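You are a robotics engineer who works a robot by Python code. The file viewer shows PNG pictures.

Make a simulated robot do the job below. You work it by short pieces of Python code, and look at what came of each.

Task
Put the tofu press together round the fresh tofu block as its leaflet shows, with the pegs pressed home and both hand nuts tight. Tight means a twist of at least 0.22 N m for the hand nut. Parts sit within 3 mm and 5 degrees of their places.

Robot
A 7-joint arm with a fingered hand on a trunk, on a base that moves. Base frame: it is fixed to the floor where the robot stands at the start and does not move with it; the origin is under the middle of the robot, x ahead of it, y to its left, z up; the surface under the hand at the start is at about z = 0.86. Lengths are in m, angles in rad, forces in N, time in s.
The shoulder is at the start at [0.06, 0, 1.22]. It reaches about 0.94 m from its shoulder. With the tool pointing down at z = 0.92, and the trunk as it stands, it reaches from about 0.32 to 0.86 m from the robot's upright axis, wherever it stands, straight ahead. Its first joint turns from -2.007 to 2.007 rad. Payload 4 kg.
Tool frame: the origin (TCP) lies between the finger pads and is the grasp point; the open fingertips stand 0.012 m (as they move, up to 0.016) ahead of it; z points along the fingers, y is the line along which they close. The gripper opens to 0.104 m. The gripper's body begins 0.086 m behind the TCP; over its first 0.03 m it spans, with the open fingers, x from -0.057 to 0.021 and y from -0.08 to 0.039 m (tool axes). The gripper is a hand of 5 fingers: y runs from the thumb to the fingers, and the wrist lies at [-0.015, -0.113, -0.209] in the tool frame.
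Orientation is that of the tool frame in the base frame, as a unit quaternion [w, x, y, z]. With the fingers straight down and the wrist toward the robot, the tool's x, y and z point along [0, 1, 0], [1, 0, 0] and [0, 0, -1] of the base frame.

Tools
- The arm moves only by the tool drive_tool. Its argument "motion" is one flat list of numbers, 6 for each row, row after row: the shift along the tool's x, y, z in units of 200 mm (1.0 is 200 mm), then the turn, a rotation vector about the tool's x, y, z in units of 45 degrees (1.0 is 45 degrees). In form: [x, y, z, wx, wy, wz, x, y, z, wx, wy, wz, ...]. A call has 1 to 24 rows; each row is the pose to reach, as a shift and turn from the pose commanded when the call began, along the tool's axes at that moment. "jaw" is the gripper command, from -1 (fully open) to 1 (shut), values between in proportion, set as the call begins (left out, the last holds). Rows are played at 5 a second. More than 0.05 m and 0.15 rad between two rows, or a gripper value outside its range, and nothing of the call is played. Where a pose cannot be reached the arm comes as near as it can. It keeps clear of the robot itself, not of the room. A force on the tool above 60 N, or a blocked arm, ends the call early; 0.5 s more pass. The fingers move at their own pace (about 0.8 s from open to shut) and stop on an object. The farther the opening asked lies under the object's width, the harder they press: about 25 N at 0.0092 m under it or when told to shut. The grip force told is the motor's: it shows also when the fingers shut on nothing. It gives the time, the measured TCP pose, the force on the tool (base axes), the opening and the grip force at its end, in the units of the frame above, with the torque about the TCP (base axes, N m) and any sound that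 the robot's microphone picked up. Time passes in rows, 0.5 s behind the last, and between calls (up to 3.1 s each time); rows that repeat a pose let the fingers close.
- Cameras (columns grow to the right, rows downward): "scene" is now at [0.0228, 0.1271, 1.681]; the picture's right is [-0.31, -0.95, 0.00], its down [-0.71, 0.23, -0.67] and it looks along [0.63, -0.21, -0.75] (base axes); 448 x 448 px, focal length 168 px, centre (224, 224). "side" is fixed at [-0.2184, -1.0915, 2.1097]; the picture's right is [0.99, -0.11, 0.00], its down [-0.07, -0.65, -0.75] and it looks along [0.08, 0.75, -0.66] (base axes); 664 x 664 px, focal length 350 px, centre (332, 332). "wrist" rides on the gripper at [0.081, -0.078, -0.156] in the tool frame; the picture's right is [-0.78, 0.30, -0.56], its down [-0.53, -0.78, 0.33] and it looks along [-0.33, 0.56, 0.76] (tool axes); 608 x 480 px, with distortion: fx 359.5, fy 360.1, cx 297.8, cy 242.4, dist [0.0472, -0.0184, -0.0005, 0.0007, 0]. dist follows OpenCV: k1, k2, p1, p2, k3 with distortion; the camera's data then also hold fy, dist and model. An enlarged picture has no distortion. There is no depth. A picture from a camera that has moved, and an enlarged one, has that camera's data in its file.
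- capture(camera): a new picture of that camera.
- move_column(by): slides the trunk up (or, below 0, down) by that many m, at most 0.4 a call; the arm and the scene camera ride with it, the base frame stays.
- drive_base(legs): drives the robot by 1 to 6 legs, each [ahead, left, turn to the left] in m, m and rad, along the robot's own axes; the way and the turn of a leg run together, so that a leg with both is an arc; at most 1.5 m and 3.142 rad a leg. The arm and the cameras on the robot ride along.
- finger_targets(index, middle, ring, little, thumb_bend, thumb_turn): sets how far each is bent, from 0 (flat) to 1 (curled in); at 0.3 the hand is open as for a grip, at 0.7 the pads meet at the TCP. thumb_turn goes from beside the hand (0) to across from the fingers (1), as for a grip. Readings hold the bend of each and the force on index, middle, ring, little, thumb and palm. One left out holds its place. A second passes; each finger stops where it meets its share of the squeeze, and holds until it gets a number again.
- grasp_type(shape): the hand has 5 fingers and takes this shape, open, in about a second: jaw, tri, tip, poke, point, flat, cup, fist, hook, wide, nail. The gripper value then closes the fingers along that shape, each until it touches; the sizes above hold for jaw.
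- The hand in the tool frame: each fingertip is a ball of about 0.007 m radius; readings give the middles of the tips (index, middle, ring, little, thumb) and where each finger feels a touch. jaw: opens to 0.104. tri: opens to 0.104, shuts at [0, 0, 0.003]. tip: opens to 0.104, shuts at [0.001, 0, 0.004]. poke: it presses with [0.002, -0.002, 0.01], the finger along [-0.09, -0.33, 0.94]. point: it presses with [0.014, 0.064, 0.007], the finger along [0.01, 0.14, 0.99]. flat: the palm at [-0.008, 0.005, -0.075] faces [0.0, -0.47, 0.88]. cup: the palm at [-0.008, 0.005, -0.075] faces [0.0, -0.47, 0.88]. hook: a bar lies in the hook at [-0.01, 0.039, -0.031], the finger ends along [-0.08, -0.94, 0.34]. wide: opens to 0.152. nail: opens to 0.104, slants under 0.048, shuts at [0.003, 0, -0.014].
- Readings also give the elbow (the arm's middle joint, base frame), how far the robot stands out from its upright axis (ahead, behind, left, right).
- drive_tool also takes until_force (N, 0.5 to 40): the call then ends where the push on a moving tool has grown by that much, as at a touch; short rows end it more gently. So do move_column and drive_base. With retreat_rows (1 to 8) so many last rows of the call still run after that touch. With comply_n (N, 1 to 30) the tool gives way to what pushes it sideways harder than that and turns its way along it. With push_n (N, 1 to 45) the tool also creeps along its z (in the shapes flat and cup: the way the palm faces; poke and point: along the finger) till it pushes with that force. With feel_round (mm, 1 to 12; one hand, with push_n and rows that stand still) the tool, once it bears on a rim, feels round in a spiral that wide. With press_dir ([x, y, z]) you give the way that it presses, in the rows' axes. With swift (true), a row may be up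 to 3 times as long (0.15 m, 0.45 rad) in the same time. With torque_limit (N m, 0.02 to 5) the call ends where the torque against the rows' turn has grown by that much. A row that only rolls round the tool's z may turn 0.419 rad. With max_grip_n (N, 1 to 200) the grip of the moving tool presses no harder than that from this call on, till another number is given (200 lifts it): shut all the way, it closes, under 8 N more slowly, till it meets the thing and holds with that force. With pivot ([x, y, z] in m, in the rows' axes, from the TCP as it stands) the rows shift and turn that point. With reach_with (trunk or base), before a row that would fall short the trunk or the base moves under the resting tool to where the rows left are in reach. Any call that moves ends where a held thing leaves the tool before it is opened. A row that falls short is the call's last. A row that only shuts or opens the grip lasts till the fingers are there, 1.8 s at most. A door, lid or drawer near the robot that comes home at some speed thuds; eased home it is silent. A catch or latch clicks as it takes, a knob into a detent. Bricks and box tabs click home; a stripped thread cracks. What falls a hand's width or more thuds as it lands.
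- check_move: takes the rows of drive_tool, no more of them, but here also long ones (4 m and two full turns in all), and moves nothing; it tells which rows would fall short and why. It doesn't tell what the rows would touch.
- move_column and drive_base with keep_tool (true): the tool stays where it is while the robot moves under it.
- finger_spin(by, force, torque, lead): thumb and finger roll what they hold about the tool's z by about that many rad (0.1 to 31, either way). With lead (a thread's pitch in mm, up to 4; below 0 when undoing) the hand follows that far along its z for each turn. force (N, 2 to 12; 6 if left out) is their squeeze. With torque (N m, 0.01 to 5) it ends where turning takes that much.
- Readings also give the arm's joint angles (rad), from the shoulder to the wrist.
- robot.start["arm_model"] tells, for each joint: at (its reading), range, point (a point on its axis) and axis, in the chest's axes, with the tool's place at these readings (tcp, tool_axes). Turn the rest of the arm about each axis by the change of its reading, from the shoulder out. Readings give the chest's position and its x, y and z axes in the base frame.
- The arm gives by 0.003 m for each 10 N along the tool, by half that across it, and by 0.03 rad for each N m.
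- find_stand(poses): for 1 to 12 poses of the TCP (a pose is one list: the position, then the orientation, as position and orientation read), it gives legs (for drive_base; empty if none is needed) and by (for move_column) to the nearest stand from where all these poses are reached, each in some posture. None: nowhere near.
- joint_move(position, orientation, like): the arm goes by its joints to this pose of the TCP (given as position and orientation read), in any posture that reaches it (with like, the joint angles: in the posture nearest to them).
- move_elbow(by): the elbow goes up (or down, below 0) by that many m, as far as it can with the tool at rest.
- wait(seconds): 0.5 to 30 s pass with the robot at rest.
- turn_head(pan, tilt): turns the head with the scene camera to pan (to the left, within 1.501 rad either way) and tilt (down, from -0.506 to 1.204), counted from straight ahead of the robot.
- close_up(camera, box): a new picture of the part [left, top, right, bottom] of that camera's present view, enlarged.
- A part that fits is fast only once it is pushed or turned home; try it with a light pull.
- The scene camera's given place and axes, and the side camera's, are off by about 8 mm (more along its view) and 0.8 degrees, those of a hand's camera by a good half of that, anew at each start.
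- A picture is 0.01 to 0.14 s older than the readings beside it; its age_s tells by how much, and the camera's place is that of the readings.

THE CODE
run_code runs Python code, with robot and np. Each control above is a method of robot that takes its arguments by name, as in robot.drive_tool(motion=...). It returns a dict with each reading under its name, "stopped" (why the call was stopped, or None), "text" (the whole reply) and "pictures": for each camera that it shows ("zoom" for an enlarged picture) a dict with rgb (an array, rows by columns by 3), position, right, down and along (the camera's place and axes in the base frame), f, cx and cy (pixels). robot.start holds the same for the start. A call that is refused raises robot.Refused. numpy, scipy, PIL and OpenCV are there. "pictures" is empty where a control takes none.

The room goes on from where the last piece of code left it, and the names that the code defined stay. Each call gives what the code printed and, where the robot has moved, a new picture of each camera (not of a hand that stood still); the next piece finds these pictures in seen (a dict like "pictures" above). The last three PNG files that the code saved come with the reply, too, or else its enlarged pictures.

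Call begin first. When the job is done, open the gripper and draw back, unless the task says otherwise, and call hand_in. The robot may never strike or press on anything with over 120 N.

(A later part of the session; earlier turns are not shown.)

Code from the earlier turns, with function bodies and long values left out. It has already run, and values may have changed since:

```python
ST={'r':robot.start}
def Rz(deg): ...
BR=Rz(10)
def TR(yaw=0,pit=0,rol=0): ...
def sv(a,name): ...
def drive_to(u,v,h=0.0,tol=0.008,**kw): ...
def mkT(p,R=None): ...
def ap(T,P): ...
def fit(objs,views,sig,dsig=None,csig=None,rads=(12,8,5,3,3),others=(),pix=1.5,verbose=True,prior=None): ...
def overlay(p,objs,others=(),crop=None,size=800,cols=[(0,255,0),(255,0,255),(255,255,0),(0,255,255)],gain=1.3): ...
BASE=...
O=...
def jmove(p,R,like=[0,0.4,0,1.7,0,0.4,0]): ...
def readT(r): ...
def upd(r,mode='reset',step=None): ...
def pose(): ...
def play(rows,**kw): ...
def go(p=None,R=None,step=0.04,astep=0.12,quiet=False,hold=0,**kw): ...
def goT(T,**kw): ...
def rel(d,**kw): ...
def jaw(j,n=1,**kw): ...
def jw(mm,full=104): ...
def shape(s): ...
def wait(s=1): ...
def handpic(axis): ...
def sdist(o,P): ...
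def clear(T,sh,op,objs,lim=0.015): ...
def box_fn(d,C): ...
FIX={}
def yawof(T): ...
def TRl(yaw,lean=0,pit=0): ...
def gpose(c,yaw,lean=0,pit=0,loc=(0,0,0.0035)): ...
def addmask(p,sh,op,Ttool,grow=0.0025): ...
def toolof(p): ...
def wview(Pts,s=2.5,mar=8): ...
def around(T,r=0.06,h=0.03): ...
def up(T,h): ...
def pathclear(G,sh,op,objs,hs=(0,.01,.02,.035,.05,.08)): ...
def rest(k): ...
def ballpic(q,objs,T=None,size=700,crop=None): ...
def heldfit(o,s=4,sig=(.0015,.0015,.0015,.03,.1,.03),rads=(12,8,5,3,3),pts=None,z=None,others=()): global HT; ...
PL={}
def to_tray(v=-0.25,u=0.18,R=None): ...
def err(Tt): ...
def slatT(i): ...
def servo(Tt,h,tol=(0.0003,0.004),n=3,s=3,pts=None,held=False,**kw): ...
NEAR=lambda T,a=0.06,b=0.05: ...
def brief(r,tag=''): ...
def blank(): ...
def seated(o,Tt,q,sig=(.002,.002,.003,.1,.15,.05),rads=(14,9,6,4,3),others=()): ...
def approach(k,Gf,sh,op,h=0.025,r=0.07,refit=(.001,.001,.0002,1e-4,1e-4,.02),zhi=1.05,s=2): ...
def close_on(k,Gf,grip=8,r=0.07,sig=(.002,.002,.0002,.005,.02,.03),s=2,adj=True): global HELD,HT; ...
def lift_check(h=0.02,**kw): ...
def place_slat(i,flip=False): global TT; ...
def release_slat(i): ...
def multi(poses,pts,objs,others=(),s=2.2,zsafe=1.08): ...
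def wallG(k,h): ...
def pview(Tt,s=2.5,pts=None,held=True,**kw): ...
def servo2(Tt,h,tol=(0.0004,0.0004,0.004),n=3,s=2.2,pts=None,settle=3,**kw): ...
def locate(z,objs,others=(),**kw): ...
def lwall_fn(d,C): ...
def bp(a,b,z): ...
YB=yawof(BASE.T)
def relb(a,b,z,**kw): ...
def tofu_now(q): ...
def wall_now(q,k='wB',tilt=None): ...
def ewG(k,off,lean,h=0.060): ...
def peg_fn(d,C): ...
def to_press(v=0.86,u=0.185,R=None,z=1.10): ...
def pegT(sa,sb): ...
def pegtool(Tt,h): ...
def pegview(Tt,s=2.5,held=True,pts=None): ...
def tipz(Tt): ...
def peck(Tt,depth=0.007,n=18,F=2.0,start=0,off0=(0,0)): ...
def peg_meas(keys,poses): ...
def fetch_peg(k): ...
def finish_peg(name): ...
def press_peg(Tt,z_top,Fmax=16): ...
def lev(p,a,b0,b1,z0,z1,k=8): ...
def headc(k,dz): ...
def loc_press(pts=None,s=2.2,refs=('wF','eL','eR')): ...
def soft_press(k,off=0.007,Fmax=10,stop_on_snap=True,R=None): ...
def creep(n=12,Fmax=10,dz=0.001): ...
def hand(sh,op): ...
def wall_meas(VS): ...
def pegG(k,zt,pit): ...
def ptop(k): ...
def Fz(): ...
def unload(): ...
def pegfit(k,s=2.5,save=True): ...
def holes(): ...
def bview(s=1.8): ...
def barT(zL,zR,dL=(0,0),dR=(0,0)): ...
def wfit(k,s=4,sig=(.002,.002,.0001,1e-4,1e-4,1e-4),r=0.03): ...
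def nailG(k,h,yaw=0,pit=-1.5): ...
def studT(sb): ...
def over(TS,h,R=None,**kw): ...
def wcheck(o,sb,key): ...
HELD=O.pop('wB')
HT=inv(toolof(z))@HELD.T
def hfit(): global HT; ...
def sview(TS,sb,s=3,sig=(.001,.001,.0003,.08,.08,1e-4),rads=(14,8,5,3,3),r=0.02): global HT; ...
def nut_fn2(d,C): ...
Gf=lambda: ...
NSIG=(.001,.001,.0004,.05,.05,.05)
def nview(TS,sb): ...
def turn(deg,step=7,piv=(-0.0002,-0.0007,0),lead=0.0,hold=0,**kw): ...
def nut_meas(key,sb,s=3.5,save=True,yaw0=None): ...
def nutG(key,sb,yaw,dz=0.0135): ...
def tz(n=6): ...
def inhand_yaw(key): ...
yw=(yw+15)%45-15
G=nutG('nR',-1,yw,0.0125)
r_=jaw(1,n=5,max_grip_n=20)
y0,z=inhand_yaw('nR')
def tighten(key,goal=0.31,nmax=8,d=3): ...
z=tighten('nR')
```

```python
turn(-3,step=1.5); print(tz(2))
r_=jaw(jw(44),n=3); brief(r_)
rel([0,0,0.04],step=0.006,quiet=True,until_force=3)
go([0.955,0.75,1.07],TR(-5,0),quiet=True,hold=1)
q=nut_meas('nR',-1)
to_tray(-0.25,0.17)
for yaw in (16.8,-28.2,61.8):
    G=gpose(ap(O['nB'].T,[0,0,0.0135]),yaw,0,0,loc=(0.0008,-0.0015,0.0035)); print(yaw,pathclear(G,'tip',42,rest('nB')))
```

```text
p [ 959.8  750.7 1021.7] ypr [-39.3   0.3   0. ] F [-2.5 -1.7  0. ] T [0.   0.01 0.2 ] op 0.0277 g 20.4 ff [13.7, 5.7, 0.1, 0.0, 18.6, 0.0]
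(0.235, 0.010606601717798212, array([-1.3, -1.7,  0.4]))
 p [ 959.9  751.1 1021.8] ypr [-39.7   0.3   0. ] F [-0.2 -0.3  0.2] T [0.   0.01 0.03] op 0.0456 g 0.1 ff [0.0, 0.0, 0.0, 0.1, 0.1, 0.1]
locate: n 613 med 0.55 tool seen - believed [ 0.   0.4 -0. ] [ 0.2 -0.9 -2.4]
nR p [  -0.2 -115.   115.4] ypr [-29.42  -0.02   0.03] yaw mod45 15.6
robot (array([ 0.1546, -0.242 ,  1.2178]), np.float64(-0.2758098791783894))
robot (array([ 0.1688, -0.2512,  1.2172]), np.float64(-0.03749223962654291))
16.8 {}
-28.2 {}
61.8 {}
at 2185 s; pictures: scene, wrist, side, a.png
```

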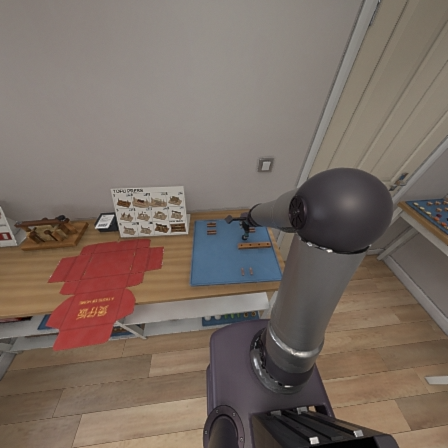

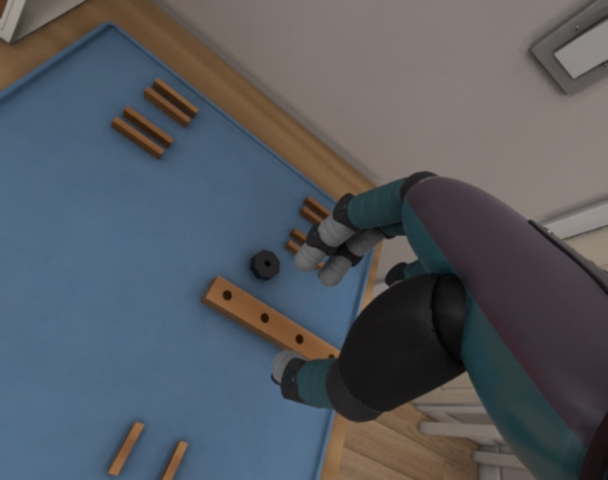

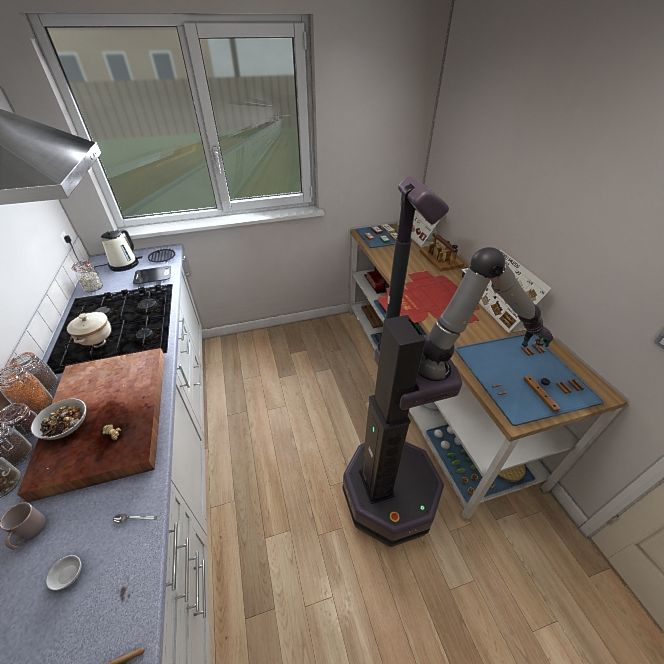

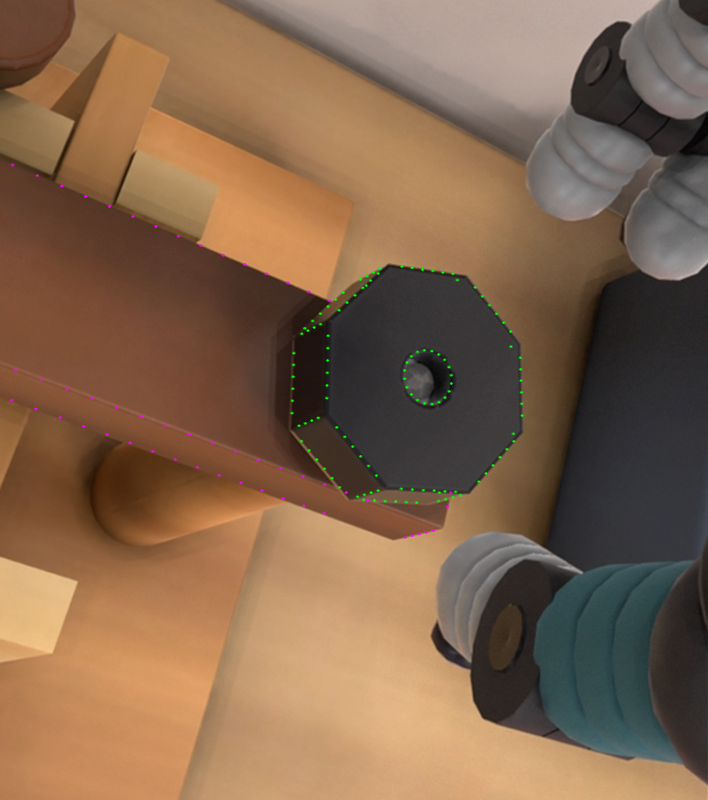

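```python
Gf=lambda: gpose(ap(O['nB'].T,[0,0,0.0135]),yawof(O['nB'].T),0,0,loc=(0.0005,-0.001,0.0035))
q=approach('nB',Gf,'tip',42,h=0.025,r=0.07,zhi=1.0,s=3)
sv(overlay(q,list(O.values()),size=900,gain=1.6),'a.png')
r_=goT(up(Gf(),0.008),step=0.006,until_force=3,hold=1,quiet=True); assert not r_['stopped']
z=wview(around(O['nB'].T,0.07),3); q,dd=locate(z,list(O.values()),others=FIX.values())
q=close_on('nB',Gf,grip=10,r=0.06,s=3,sig=(.002,.002,.0002,.01,.01,.05))
r_=rel([0,0,0.02],step=0.004,hold=2); print(r_.get('touch')); wait(2)
z=heldfit(HELD,s=4,sig=NSIG,rads=(10,6,4,3))
sv(overlay(z,[HELD],size=700,gain=1.8),'b.png')
```

```text
clear {}
 p [ 831.2 -297.5  909.6] ypr [16.9 -0.   0.2] F [0.4 0.6 0.1] T [-0.01 -0.03 -0.01] op 0.0427 g 0.1 ff [0.0, 0.0, 0.0, 0.1, 0.1, 0.0]
locate: n 168 med 0.34 tool seen - believed [0.3 1.1 1.3] [-0.2 -0.2  3.1]
fit n 95 med|r| 0.34 inl 0.84
   p [ 828.2 -297.4  865.7] ypr [16.81  0.    0.  ] d [-0.  -0.  -0.  -0.  -0.   0.3] sd [ 0.1  0.1  0.2  0.1  0.1 11.1]
J [0.478, 1.075, 0.433, 1.489, 0.058, 0.084, -0.719] elbow [0.5611, -0.3028, 1.3859]
locate: n 158 med 0.40 tool seen - believed [0.5 0.9 0. ] [ 0.5 -0.3 -0.9]
 p [ 828.  -298.5  880.5] ypr [16.7  0.1  0.2] F [0.  0.1 0. ] T [-0.01 -0.01 -0.01] op 0.0427 g 0.1 ff [0.1, 0.1, 0.0, 0.0, 0.0, 0.0]
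locate: n 147 med 0.41 tool seen - believed [ 0.3 -0.2 -0.3] [ 0.4 -0.5 -0.6]
 p [ 828.1 -297.8  881.1] ypr [16.5 -0.   0.2] F [ 0.1 -0.1  0. ] T [ 0.01 -0.03 -0.01] op 0.0306 g 10.2 ff [8.8, 0.0, 0.1, 0.0, 8.7, 0.0]
   touch [[0.0001, 0.0181, 0.004], None, None, None, [0.0004, -0.0169, 0.0033]]
locate: n 69 med 0.27 tool seen - believed [-0.8 -0.1 -0.3] [ 0.4 -0.4 -0.7]
fit n 62 med|r| 0.50 inl 0.89
   p [ 827.6 -297.5  865.7] ypr [16.7  -0.02 -0.06] d [-0.5  0.1 -0.  -1.  -0.3 -1.9] sd [ 0.3  0.2  0.2  8.6  9.1 16.2]
in hand p [ 0.5 -0.6 16.5] ypr [ 90.04  -0.01 179.91]
 p [ 827.8 -298.   900.7] ypr [16.5  0.1  0.1] F [ 0.2  0.4 -0.4] T [ 0.04 -0.03 -0.03] op 0.0306 g 10.1 ff [8.6, 0.0, 0.0, 0.0, 8.7, 0.0]
[[0.0007, 0.0182, 0.004], None, None, None, [0.0004, -0.0174, 0.0026]]
fit n 63 med|r| 0.57 inl 0.83
   p [ 827.6 -297.5  885.6] ypr [16.21  0.1   0.39] d [-0.   0.   0.1  7.7  1.7 -8. ] sd [ 0.4  0.3  0.4 14.9 20.  13.6]
   in hand p [ 0.5 -0.7 16.4] ypr [  90.49   -0.11 -179.65] change [-0.   0.   0.1] [ 0.4  0.1 -0.5]
at 2201 s; pictures: scene, wrist, side, a.png, b.png
```

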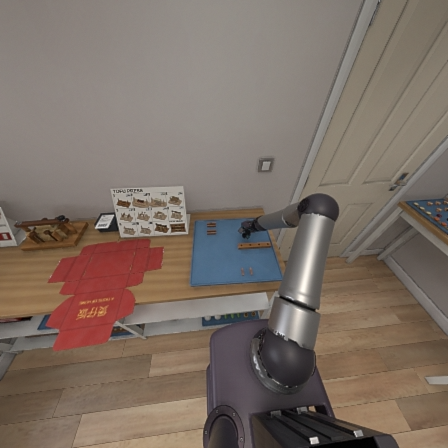

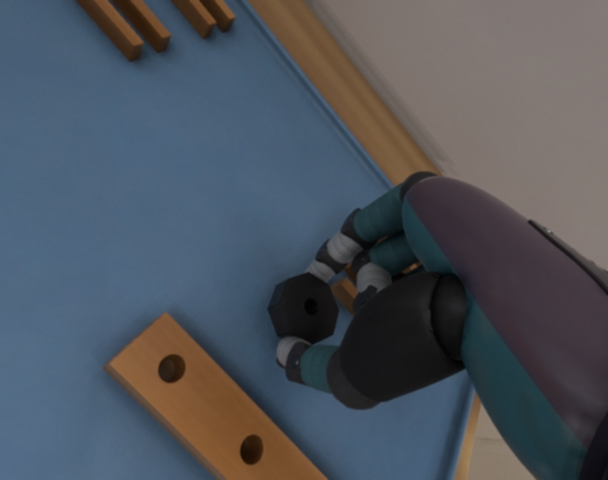

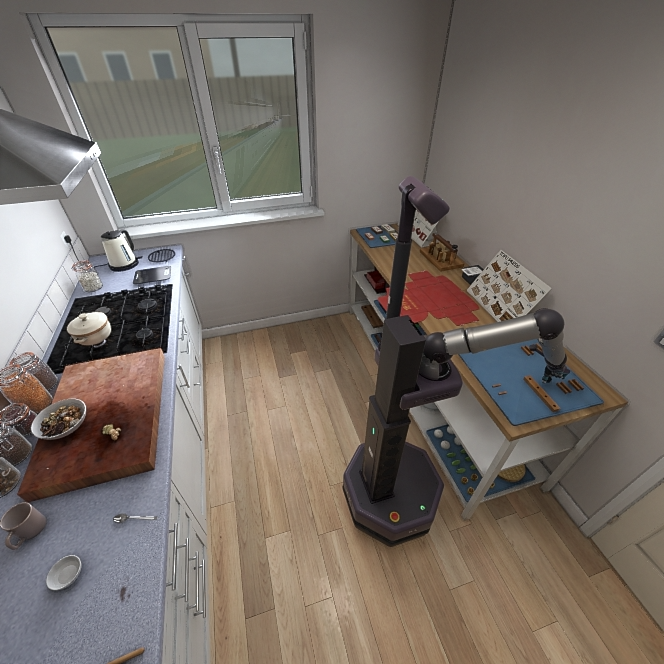

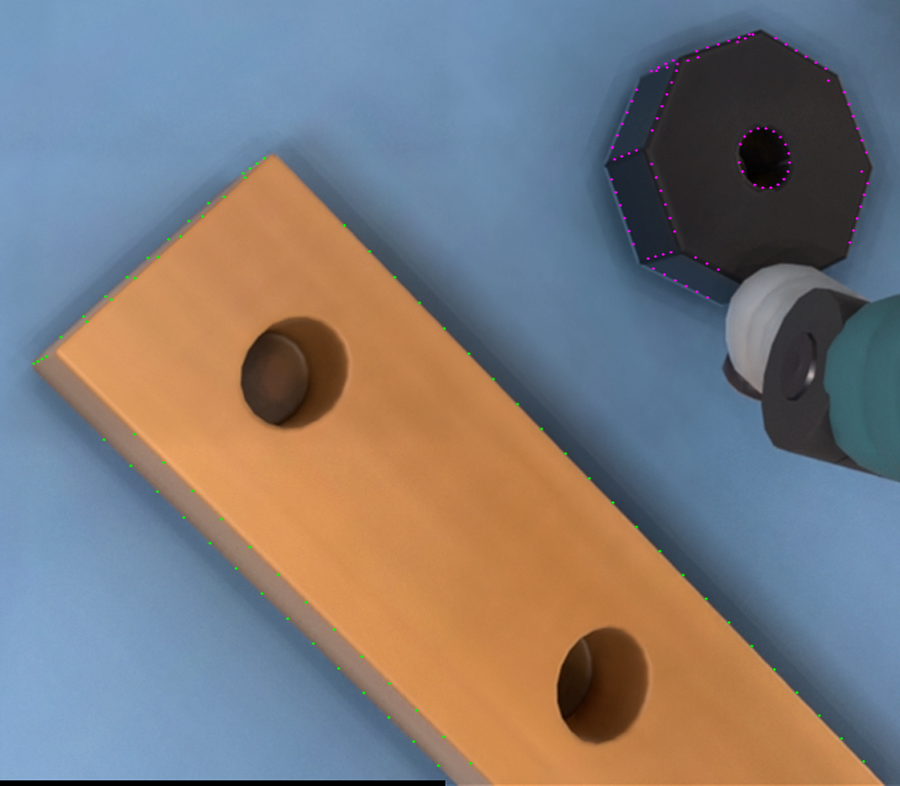

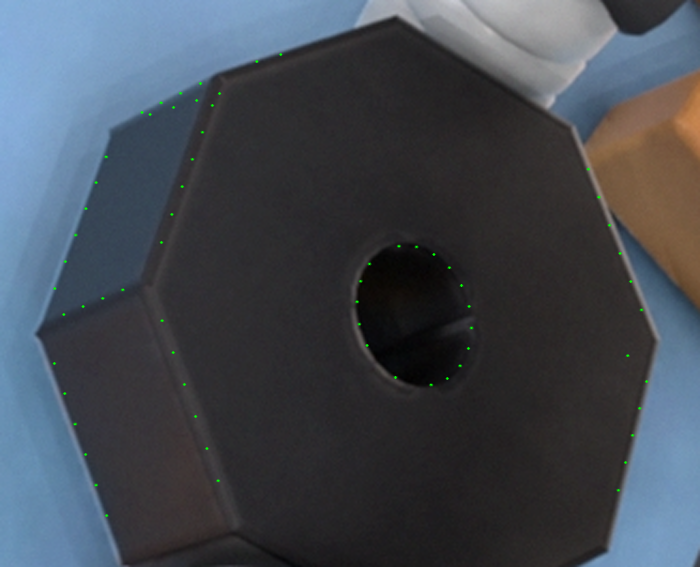

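```python
rel([0,0,0.08],step=0.02,quiet=True)
go([0.69,-0.25,1.10],TR(0,0),step=0.025,astep=0.06,quiet=True); print(ST['r']['joint angles'],ST['r']['elbow'])
J=ST['r']['joint angles']
if abs(J[2])>0.5 or abs(J[4])>1.2: jmove([0.69,-0.25,1.11],TR(0,0))
drive_to(0.155,0.93,tol=0.02); drive_to(0.188,0.93,tol=0.005)
z=heldfit(HELD,s=4,sig=NSIG,rads=(10,6,4,3))
TS=studT(1); R_=TR(0,0); p=TS[:3,3]+[0,0,0.035]-R_@HT[:3,3]
go([p[0]-0.1,p[1],1.10],R_,step=0.025,quiet=True); go(p,R_,step=0.015,hold=2,until_force=3); print(ST['r']['joint angles'],ST['r']['elbow'],ST['r']["joints allow a turn about the tool's z of"])
q,e=nview(TS,1)
over(TS,0.012,R_,step=0.008,hold=1,quiet=True,until_force=2); q,e=nview(TS,1)
for it in range(3):
    over(TS,0.003,R_,step=0.003,hold=2,quiet=True,until_force=2); q,e=nview(TS,1)
    if np.hypot(*e[:2])<0.45: break
sv(overlay(q,[HELD,BASE,PL['bar']],crop=around(HELD.T,0.045),others=list(PL.values()),size=1000,gain=1.7),'a.png')
```

```text
[0.005, 0.283, -0.035, 2.063, 0.187, 0.155, -0.209] [0.3647, -0.1887, 1.5554]
robot (array([0.1556, 0.9285, 1.2179]), np.float64(-0.0497693224816711))
robot (array([0.1875, 0.9314, 1.218 ]), np.float64(-0.05541257548728673))
fit n 62 med|r| 0.45 inl 0.87
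   p [ 708.2  933.  1080.9] ypr [-0.48  0.85 -0.51] d [ -0.1  -0.1   0.1 -14.5  10.1   2.3] sd [ 0.4  0.3  0.4 14.8 17.1 13.3]
   in hand p [ 0.4 -0.8 16.4] ypr [ 90.36  -0.68 179.52] change [-0.1 -0.1  0.1] [-0.8  0.6  0.1]
 p [ 955.4  982.  1072.8] ypr [-0.2 -0.1 -0.1] F [ 0.3 -0.1 -0. ] T [0.   0.02 0.01] op 0.0306 g 10.5 ff [9.2, 0.0, 0.0, 0.1, 9.2, 0.1]
[-0.145, 0.918, -0.159, 1.1, 0.147, 0.487, -0.016] [0.3443, 1.0466, 1.4327] [1.396, -1.222]
locate: n 607 med 0.60 tool seen - believed [-1.1 -0.1 -0.9] [-1.8 -2.3  0.7]
   in hand p [-0.1 -0.6 16.3] ypr [ 89.08  -0.68 179.36]  vs stud top [-0.94  0.18 33.54] tilt [0.6 0.8]
locate: n 464 med 0.60 tool seen - believed [-0.4 -0.5 -0.2] [ 1.8 -2.5 -0.2]
   in hand p [ 0.2 -0.7 16.4] ypr [ 89.83  -0.66 179.14]  vs stud top [-0.43 -0.24 11.79] tilt [0.5 0.7]
locate: n 455 med 0.65 tool seen - believed [-0.   0.1  0.8] [ 2.9 -2.9 -0.2]
   in hand p [ 0.2 -0.7 16.4] ypr [ 89.99  -0.7  179.02]  vs stud top [0.03 0.2  4.03] tilt [0.6 0.8]
at 2223 s; pictures: scene, wrist, side, a.png
```

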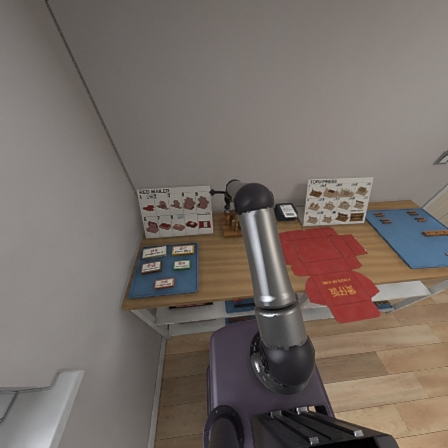

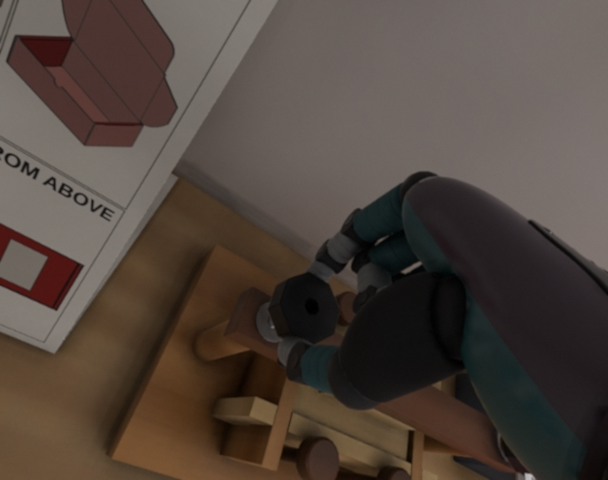

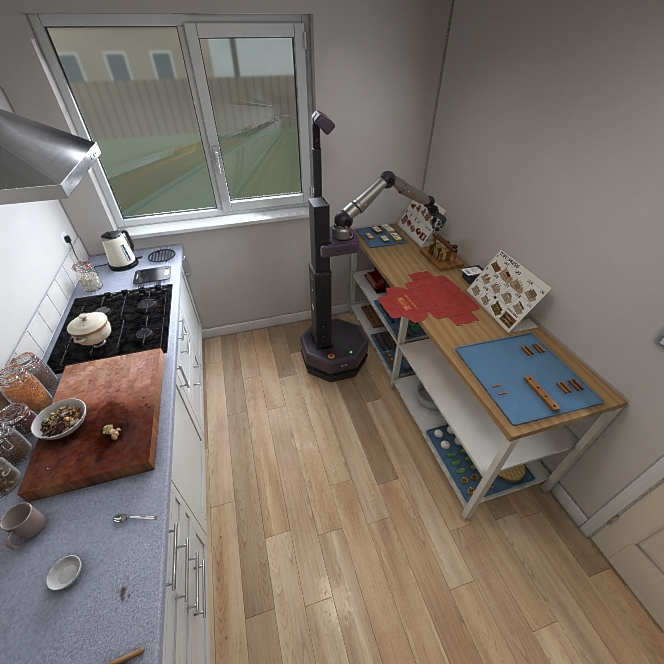

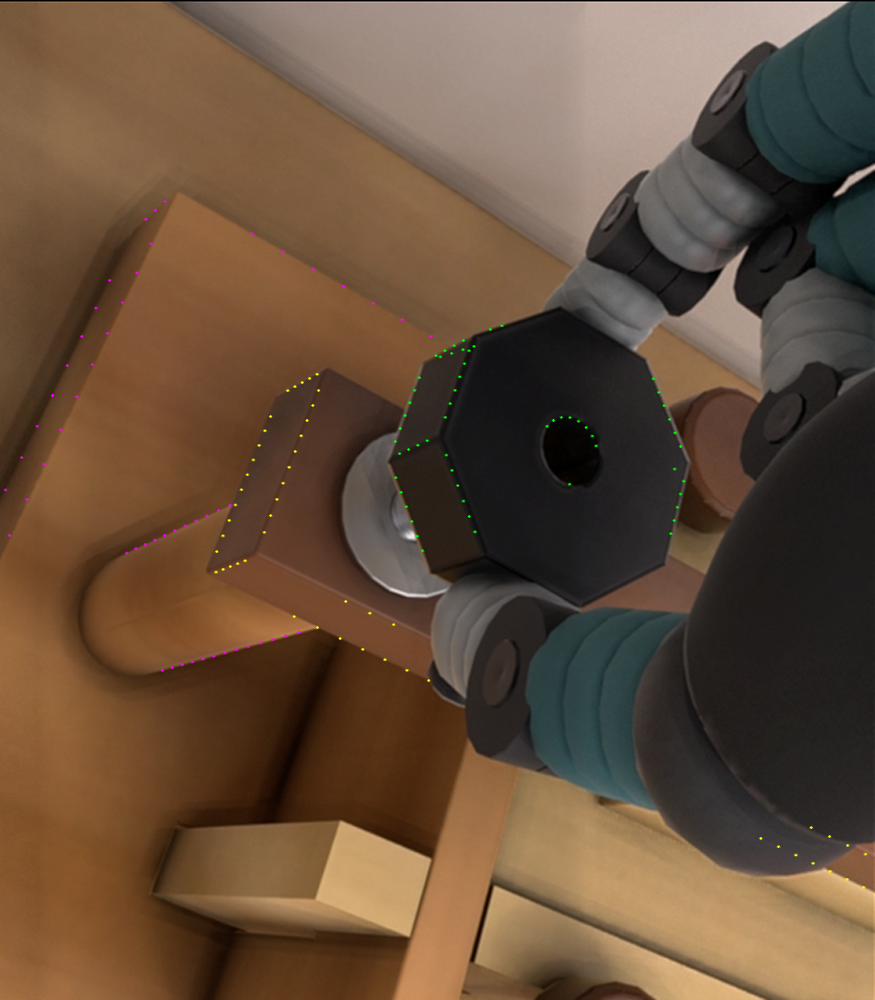

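```python
r_=over(TS,-0.006,step=0.0006,hold=1,until_force=2.2); q,e=nview(TS,1)
if not r_['stopped']:
    turn(-40,piv=(HT[0,3],HT[1,3],0),hold=1,torque_limit=0.15); q,e=nview(TS,1)
    r_=rel([0,0,-0.009],step=0.0006,hold=1,until_force=2.5); wait(0.5); brief(ST['r']); q,e=nview(TS,1)
sv(overlay(q,[HELD,BASE,PL['bar']],crop=around(HELD.T,0.045),others=list(PL.values()),size=900,gain=1.7),'a.png')
```

```text
p [ 955.8  980.1 1031.5] ypr [-0.2  0.   0.4] F [ 0.1 -0.4  0. ] T [ 0.01 -0.01  0.  ] op 0.0301 g 9.4 ff [8.7, 0.0, 0.0, 0.0, 9.2, 0.1]
locate: n 426 med 0.70 tool seen - believed [ 0.5 -0.9 -0.2] [ 1.3 -1.5  0.3]
   in hand p [ 0.2 -0.7 16.4] ypr [ 90.06  -0.71 178.97]  vs stud top [ 0.54 -1.06 -6.22] tilt [0.5 0.7]
 p [ 956.4  981.2 1033.1] ypr [40.1  0.3  0.2] F [ 0.3 -0.5 -0.4] T [0.01 0.01 0.03] op 0.0301 g 9.7 ff [9.0, 0.0, 0.0, 0.0, 8.9, 0.0]
locate: n 370 med 0.69 tool seen - believed [-0.3  0.2  0.6] [-3.7  0.2  3. ]
   in hand p [ 0.2 -0.7 16.4] ypr [ 90.31  -0.72 178.93]  vs stud top [ 0.19 -0.79 -5.54] tilt [-0.2  1.2]
 p [ 955.6  982.  1026.9] ypr [40.   0.4  0.4] F [ 2.2 -1.6  0.5] T [ 0.02 -0.   -0.01] op 0.03 g 10.0 ff [9.2, 0.0, 0.1, 0.0, 8.7, 0.1]
    >> stopped in row 10: the force on the tool changed by as much as was asked
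 p [ 955.6  982.  1026.9] ypr [40.   0.4  0.4] F [ 1.8 -1.3 -0.7] T [ 0.05 -0.04  0.01] op 0.0299 g 10.3 ff [9.3, 0.1, 0.0, 0.1, 8.7, 0.1]
locate: n 347 med 0.67 tool seen - believed [ 0.3 -0.8 -0.4] [ 0.1 -2.4 -0.4]
   in hand p [-0.3 -0.6 16.4] ypr [ 90.15  -0.63 179.  ]  vs stud top [  0.37  -0.35 -11.72] tilt [0.2 1.1]
at 2232 s; pictures: scene, wrist, side, a.png
```

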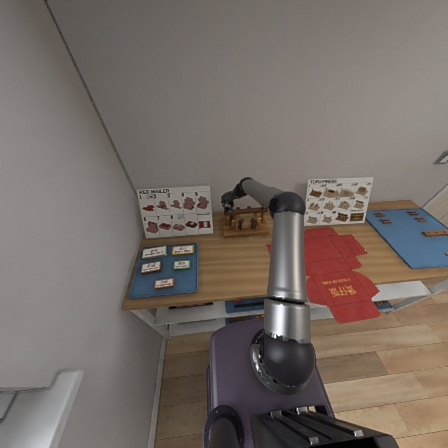

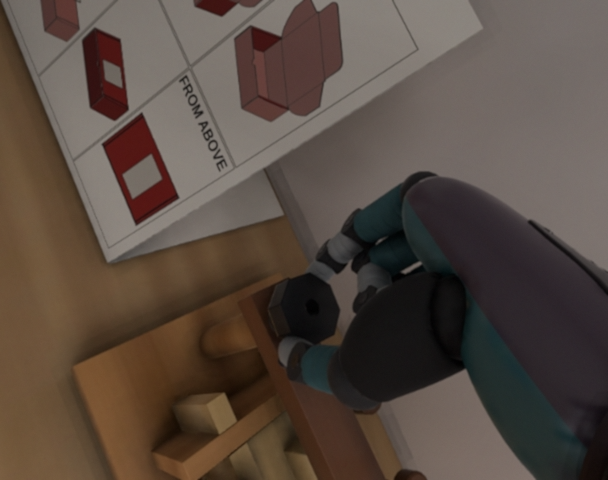

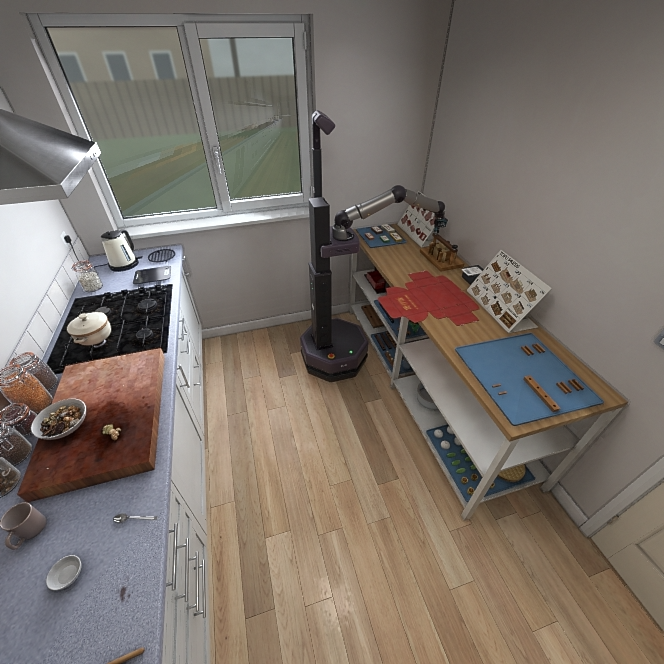

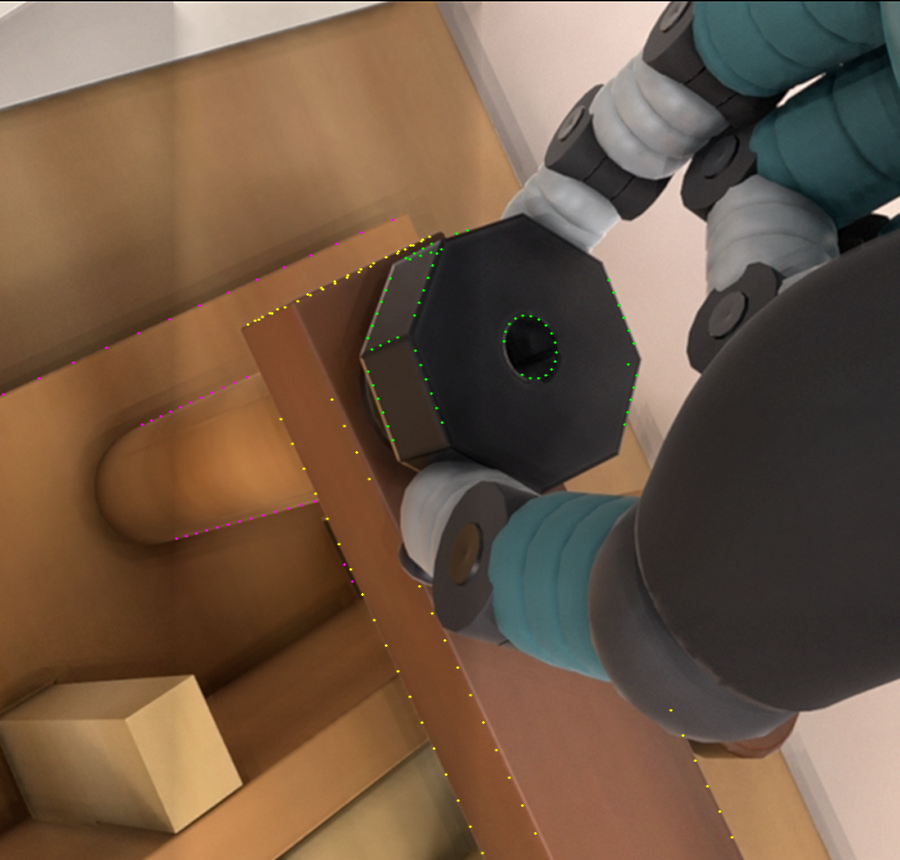

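```python
for i in range(5):
    F=Fz(); r_=rel([np.clip(F[0]*0.00015,-.0003,.0003),np.clip(F[1]*0.00015,-.0003,.0003),-0.0007],step=0.001,hold=2)
    if Fz()[2]>2.7: break
r_=turn(42,piv=(HT[0,3],HT[1,3],0),lead=0.00125,hold=2,torque_limit=0.12); assert not r_['stopped']
q,e=nview(TS,1)
PL['nL']=HELD; PL['nL'].T=BASE.T@mkT([0,0.115,0.1198],Rz(yawof(HELD.T)-YB))
r_=rel([0,0,0.0012],step=0.001,hold=1,quiet=True)
r_=jaw(jw(42),n=3); brief(r_)
goT(nutG('nL',1,0),step=0.003,hold=1,until_force=3,quiet=True)
q=nut_meas('nL',1)
goT(nutG('nL',1,0),step=0.003,hold=1,until_force=3,quiet=True)
r_=upd(robot.finger_spin(by=6.28,force=6,lead=1.25,torque=0.1)); brief(r_)
q=nut_meas('nL',1)
```

```text
p [ 955.8  981.7 1026.9] ypr [40.1  0.2  0.3] F [ 1.5 -0.8 -0.7] T [ 0.01 -0.04 -0.01] op 0.03 g 10.7 ff [9.2, 0.0, 0.0, 0.0, 8.8, 0.0]
 p [ 956.   981.8 1026.6] ypr [40.1  0.2  0.3] F [-0.2 -0.1  0.8] T [ 0.03 -0.02  0.  ] op 0.03 g 10.6 ff [8.8, 0.1, 0.0, 0.0, 9.5, 0.0]
 p [ 956.   981.8 1026.6] ypr [40.1  0.2  0.3] F [-0.3 -0.8  1.9] T [ 0.01 -0.04 -0.04] op 0.03 g 9.8 ff [8.7, 0.1, 0.0, 0.1, 9.7, 0.1]
 p [ 957.5  980.4 1026.9] ypr [40.   0.2  0.2] F [-0.9 -1.6  3.2] T [ 0.02 -0.01 -0.01] op 0.03 g 10.2 ff [8.7, 0.0, 0.0, 0.0, 10.2, 0.0]
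 p [ 956.9  980.1 1026.7] ypr [-1.8  0.5  0.2] F [-0.8 -1.4  4.2] T [0.01 0.03 0.09] op 0.0301 g 10.5 ff [8.8, 0.0, 0.0, 0.1, 10.1, 0.0]
locate: n 422 med 0.72 tool seen - believed [-0.3 -0.4  1.7] [ 2.3 -1.4  2.3]
   in hand p [ 0.  -1.1 16.4] ypr [ 89.49  -0.42 178.79]  vs stud top [  0.11  -0.81 -11.96] tilt [0.7 1. ]
 p [ 957.4  980.9 1024.2] ypr [-1.9  0.6  0.1] F [ 0.  -0.3  0.6] T [ 0.02 -0.02  0.02] op 0.0419 g 0.0 ff [0.0, 0.1, 0.1, 0.0, 0.1, 0.1]
locate: n 431 med 0.73 tool seen - believed [ 0.3  0.1 -1.1] [ 0.6 -2.8 -0.9]
nL p [ -0.2 114.8 119.8] ypr [-0.25 -0.05  0.03] yaw mod45 44.7
 p [ 954.6  982.  1026.7] ypr [-0.   0.2  0. ] F [ 0.6 -0.2 -0. ] T [ 0.02  0.05 -0.01] op 0.0323 g 0.1 ff [0.0, 0.0, 0.0, 0.0, 0.0, 0.1]
    >> fingers rolled: 6.301 | strokes: 10
locate: n 432 med 0.75 tool seen - believed [ 0.7 -0.1  0.5] [ 0.7 -3.2  0.4]
nL p [ -0.1 114.9 118.3] ypr [ 3.97 -0.01 -0.01] yaw mod45 4.0
at 2263 s; pictures: scene, wrist, side, a.png
```

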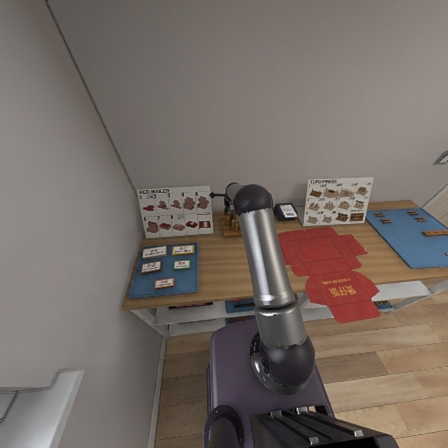

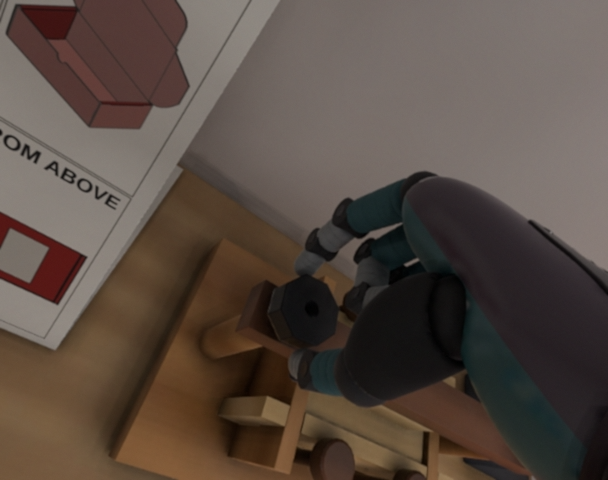

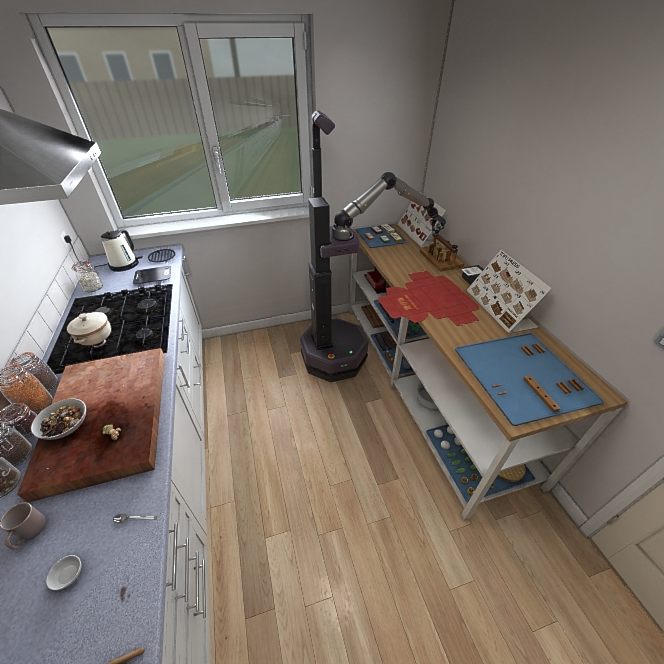

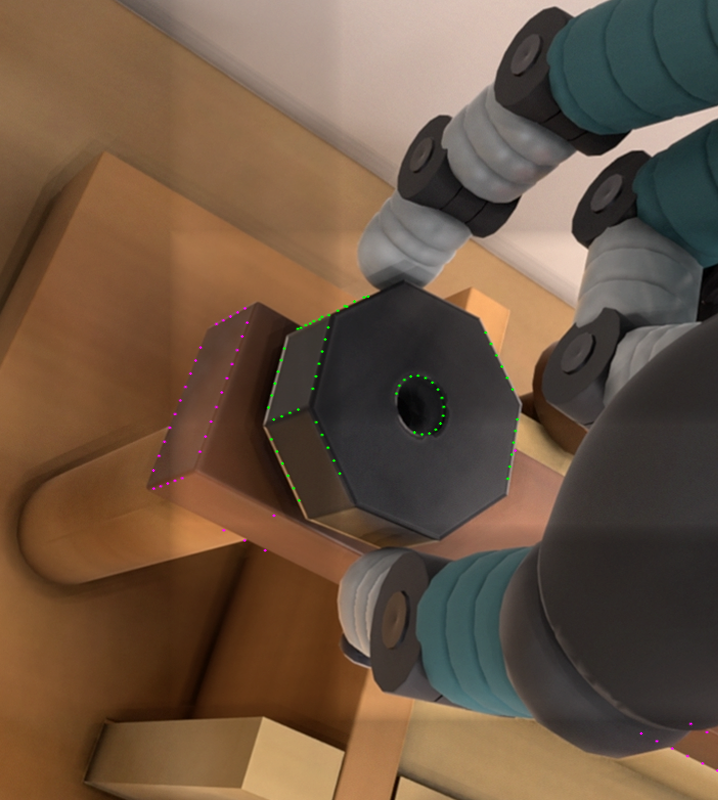

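```python
for it in range(3):
    goT(nutG('nL',1,5),step=0.003,hold=1,until_force=3,quiet=True,jaw=jw(40))
    r_=upd(robot.finger_spin(by=9.4,force=6,lead=1.25,torque=0.1)); brief(r_)
    q=nut_meas('nL',1)
    if r_['stopped'] or r_.get('fingers rolled',0)<9: break
jaw(jw(44),n=2)
rel([0,0,0.035],step=0.006,quiet=True,until_force=3)
shape('tri'); jaw(jw(42),n=3)
q=nut_meas('nL',1)
```

```text
p [ 956.5  981.7 1025.4] ypr [ 5.1  0.2 -0.3] F [ 1.3 -0.1  0. ] T [ 0.    0.   -0.01] op 0.0356 g 0.2 ff [0.0, 0.1, 0.1, 0.0, 0.1, 0.0]
    >> fingers rolled: 9.39 | strokes: 14
locate: n 399 med 0.68 tool seen - believed [-0.3 -0.7 -0.4] [ 1.9 -2.9 -0.8]
nL p [ -0.1 114.9 115.8] ypr [42.46 -0.02  0.03] yaw mod45 42.5
 p [ 955.2  981.2 1022.7] ypr [ 5.1  0.2 -0.3] F [ 1.8 -0.1  0.2] T [ 0.02 -0.02  0.01] op 0.0376 g 0.1 ff [0.0, 0.0, 0.0, 0.0, 0.0, 0.1]
    >> fingers rolled: 3.264 | strokes: 5 | stopped: the twist at the wrist rose to the torque asked for
locate: n 388 med 0.70 tool seen - believed [-0.1 -0.1 -0.2] [ 1.8 -3.  -0.3]
nL p [ -0.1 114.9 114.9] ypr [72.46  0.   -0.06] yaw mod45 27.5
locate: n 479 med 0.67 tool seen - believed [-0.2 -0.4 -0.1] [ 0.5 -1.6  1. ]
nL p [ -0.2 114.9 114.4] ypr [72.36 -0.04 -0.07] yaw mod45 27.4
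at 2314 s; pictures: scene, wrist, side, a.png
```

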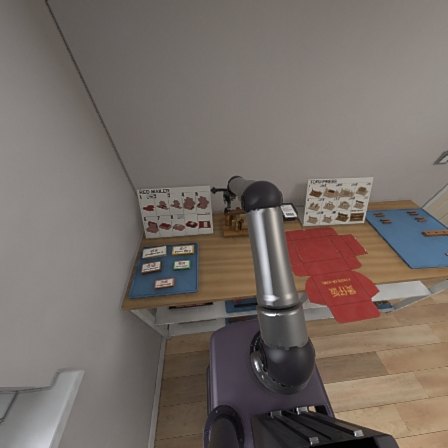

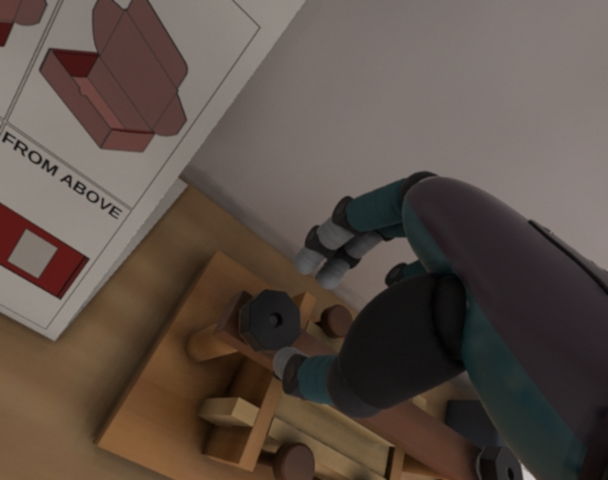

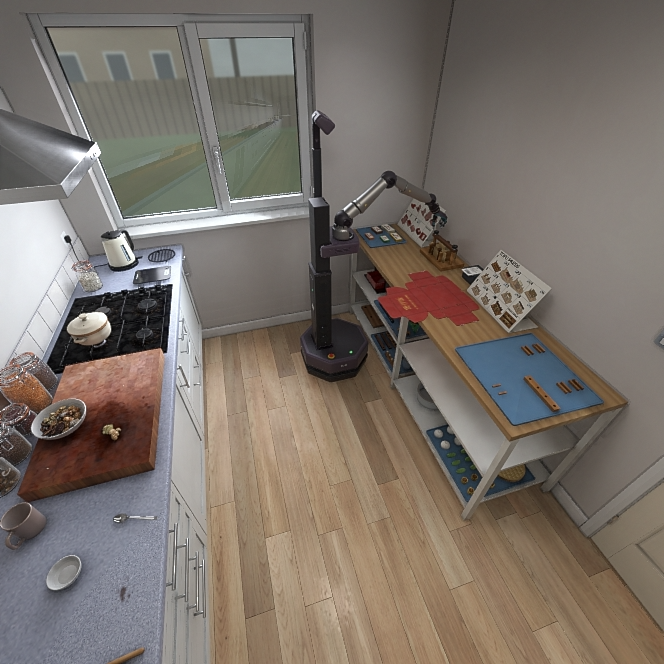

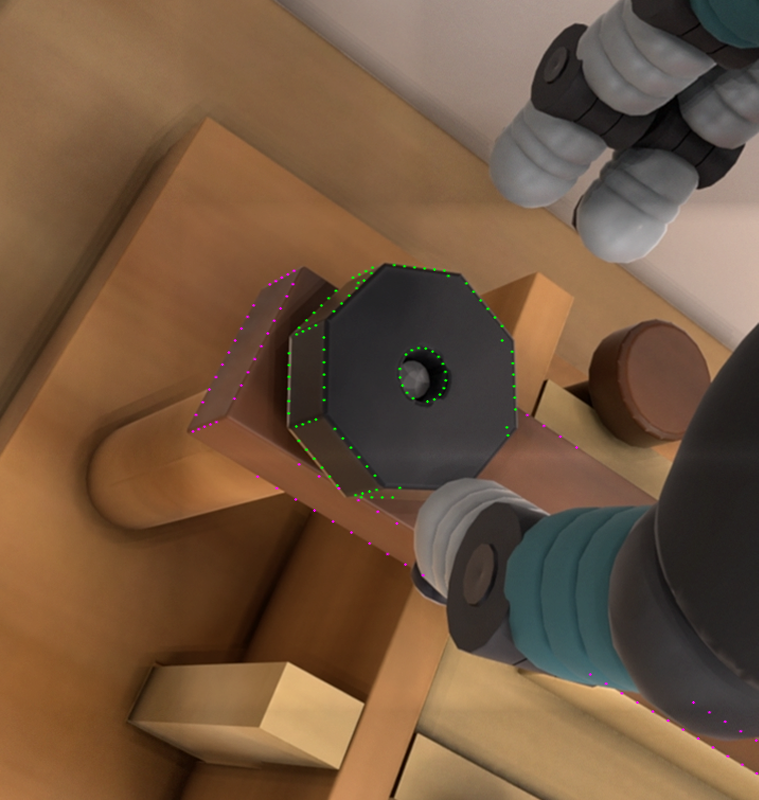

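```python
yw=yawof(PL['nL'].T)%45; print(yw)
G=nutG('nL',1,yw,0.013); goT(up(G,0.018),step=0.006,astep=0.1,hold=1,quiet=True,until_force=3); q=nut_meas('nL',1)
goT(G,step=0.003,hold=1,until_force=3); print('free',tz(6))
r_=jaw(1,n=5,max_grip_n=24); brief(r_); print(r_.get('touch')); print('gripped',tz(4))
y0,z=inhand_yaw('nL'); print(y0)
z=tighten('nL',goal=0.31,nmax=12)
sv(overlay(z,[PL['nL']],size=700,gain=1.8),'a.png')
```

```text
29.172793192299338
locate: n 419 med 0.67 tool seen - believed [-1.2  0.9  0.1] [ 1.5 -1.2 -4.4]
nL p [ -0.1 114.9 114.4] ypr [70.75 -0.01 -0.06] yaw mod45 25.8
 p [ 957.3  981.8 1021.9] ypr [29.3  0.2  0.2] F [ 1.   0.  -0.1] T [-0.01 -0.02 -0.02] op 0.0413 g 0.1 ff [0.0, 0.1, 0.0, 0.0, 0.0, 0.0]
free (-0.0033333333333333344, 0.010971343143406389, array([-0.1, -0.2, -0.1]))
 p [ 957.3  981.6 1021.6] ypr [29.2  0.3  0.4] F [ 0.2  0.2 -0.1] T [ 0.    0.01 -0.07] op 0.0259 g 23.9 ff [12.7, 10.0, 0.1, 0.1, 22.4, 0.0]
[[0.0086, 0.0166, 0.0035], [-0.0074, 0.0172, 0.004], None, None, [0.0002, -0.018, 0.0028]]
gripped (-0.057499999999999996, 0.008926785535678564, array([ 0.7, -0.2, -0.1]))
72.63799432313071
 p [ 957.5  981.5 1021.7] ypr [26.6  0.4  0.5] F [ 0.8 -0.   0.3] T [ 0.02 -0.03 -0.04] op 0.0257 g 17.3 ff [9.2, 9.5, 0.0, 0.0, 17.8, 0.1]
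  torque -0.04 (-0.043333333333333335, 0.01905158688831361, array([-0. ,  0.2,  0.2])) nut yaw 72.3
 p [ 957.6  981.2 1021.6] ypr [23.4  0.3  0.3] F [-0.8 -0.2  0.7] T [0.01 0.01 0.01] op 0.0265 g 21.7 ff [10.7, 8.1, 0.0, 0.0, 19.9, 0.0]
  torque 0.01 (0.04, 0.012472191289246473, array([-0.5, -0.2,  0.1])) nut yaw 72.0
 p [ 957.9  981.3 1021.7] ypr [20.5  0.5  0.4] F [-2.3 -1.8  0.3] T [0.04 0.   0.13] op 0.0248 g 24.1 ff [12.3, 8.8, 0.0, 0.0, 23.7, 0.0]
  torque 0.13 (0.11, 0.012472191289246475, array([-1.7, -1.5,  0. ])) nut yaw 71.7
 p [ 957.8  981.2 1021.9] ypr [17.9  0.1  0.2] F [-2.4 -1.5 -0.6] T [0.02 0.02 0.21] op 0.0245 g 24.2 ff [11.9, 8.4, 0.1, 0.0, 23.5, 0.0]
  torque 0.21 (0.22666666666666666, 0.009813067629253165, array([-1.2, -2.2, -0.1])) nut yaw 70.4
 p [ 957.1  980.1 1021.6] ypr [14.8  0.2  0.1] F [-1.7 -3.1  0.4] T [-0.03  0.02  0.26] op 0.0243 g 23.3 ff [12.5, 7.6, 0.0, 0.0, 23.4, 0.0]
  torque 0.26 (0.25666666666666665, 0.005443310539518178, array([-1.8, -3.7,  0. ])) nut yaw 69.0
 p [ 957.1  979.8 1021.5] ypr [11.9  0.3  0.1] F [-1.  -2.8  0.3] T [ 0.03 -0.01  0.26] op 0.0248 g 23.9 ff [14.0, 8.1, 0.0, 0.1, 24.3, 0.0]
  torque 0.26 (0.2333333333333333, 0.013608276348795433, array([-1.5, -3.2,  0.2])) nut yaw 65.2
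 p [ 956.3  978.5 1022.2] ypr [8.6 0.2 0. ] F [-1.  -3.3 -0.8] T [ 0.05 -0.07  0.17] op 0.0235 g 24.1 ff [12.6, 8.0, 0.1, 0.0, 23.3, 0.0]
  torque 0.17 (0.21, 0.016329931618554522, array([-0.8, -3.2, -0.3])) nut yaw 62.8
 p [ 956.2  978.2 1022.1] ypr [6. 0. 0.] F [-0.9 -2.5  0.9] T [ 0.03 -0.02  0.26] op 0.0235 g 24.2 ff [13.9, 7.5, 0.0, 0.0, 24.3, 0.1]
  torque 0.26 (0.2733333333333334, 0.007200822998230949, array([-1.5, -2. , -0. ])) nut yaw 60.1
 p [ 957.2  979.4 1022.3] ypr [ 2.9  0.1 -0.1] F [-1.7 -2.1 -0.5] T [ 0.03 -0.05  0.27] op 0.0235 g 24.1 ff [14.6, 7.1, 0.0, 0.0, 23.7, 0.0]
  torque 0.27 (0.2866666666666667, 0.0027216552697590744, array([-1.5, -2.3,  0.5])) nut yaw 57.4
 p [ 956.7  979.2 1022.2] ypr [-0.2  0.2  0. ] F [ 2.1 -1.4  0.6] T [ 0.04 -0.07  0.26] op 0.0236 g 24.1 ff [15.6, 8.0, 0.0, 0.0, 22.8, 0.0]
  torque 0.26 (0.26666666666666666, 0.021773242158072702, array([ 2.2, -2.1, -0.1])) nut yaw 53.8
 p [ 956.8  979.5 1022.2] ypr [-2.9  0.3 -0.2] F [-0.6 -2.3 -0.4] T [-0.03 -0.09  0.3 ] op 0.0237 g 23.3 ff [14.9, 8.0, 0.1, 0.0, 23.9, 0.2]
  torque 0.3 (0.32, 0.01699673171197594, array([-0.3, -2.5, -0. ])) nut yaw 49.1
at 2353 s; pictures: scene, wrist, side, a.png
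```

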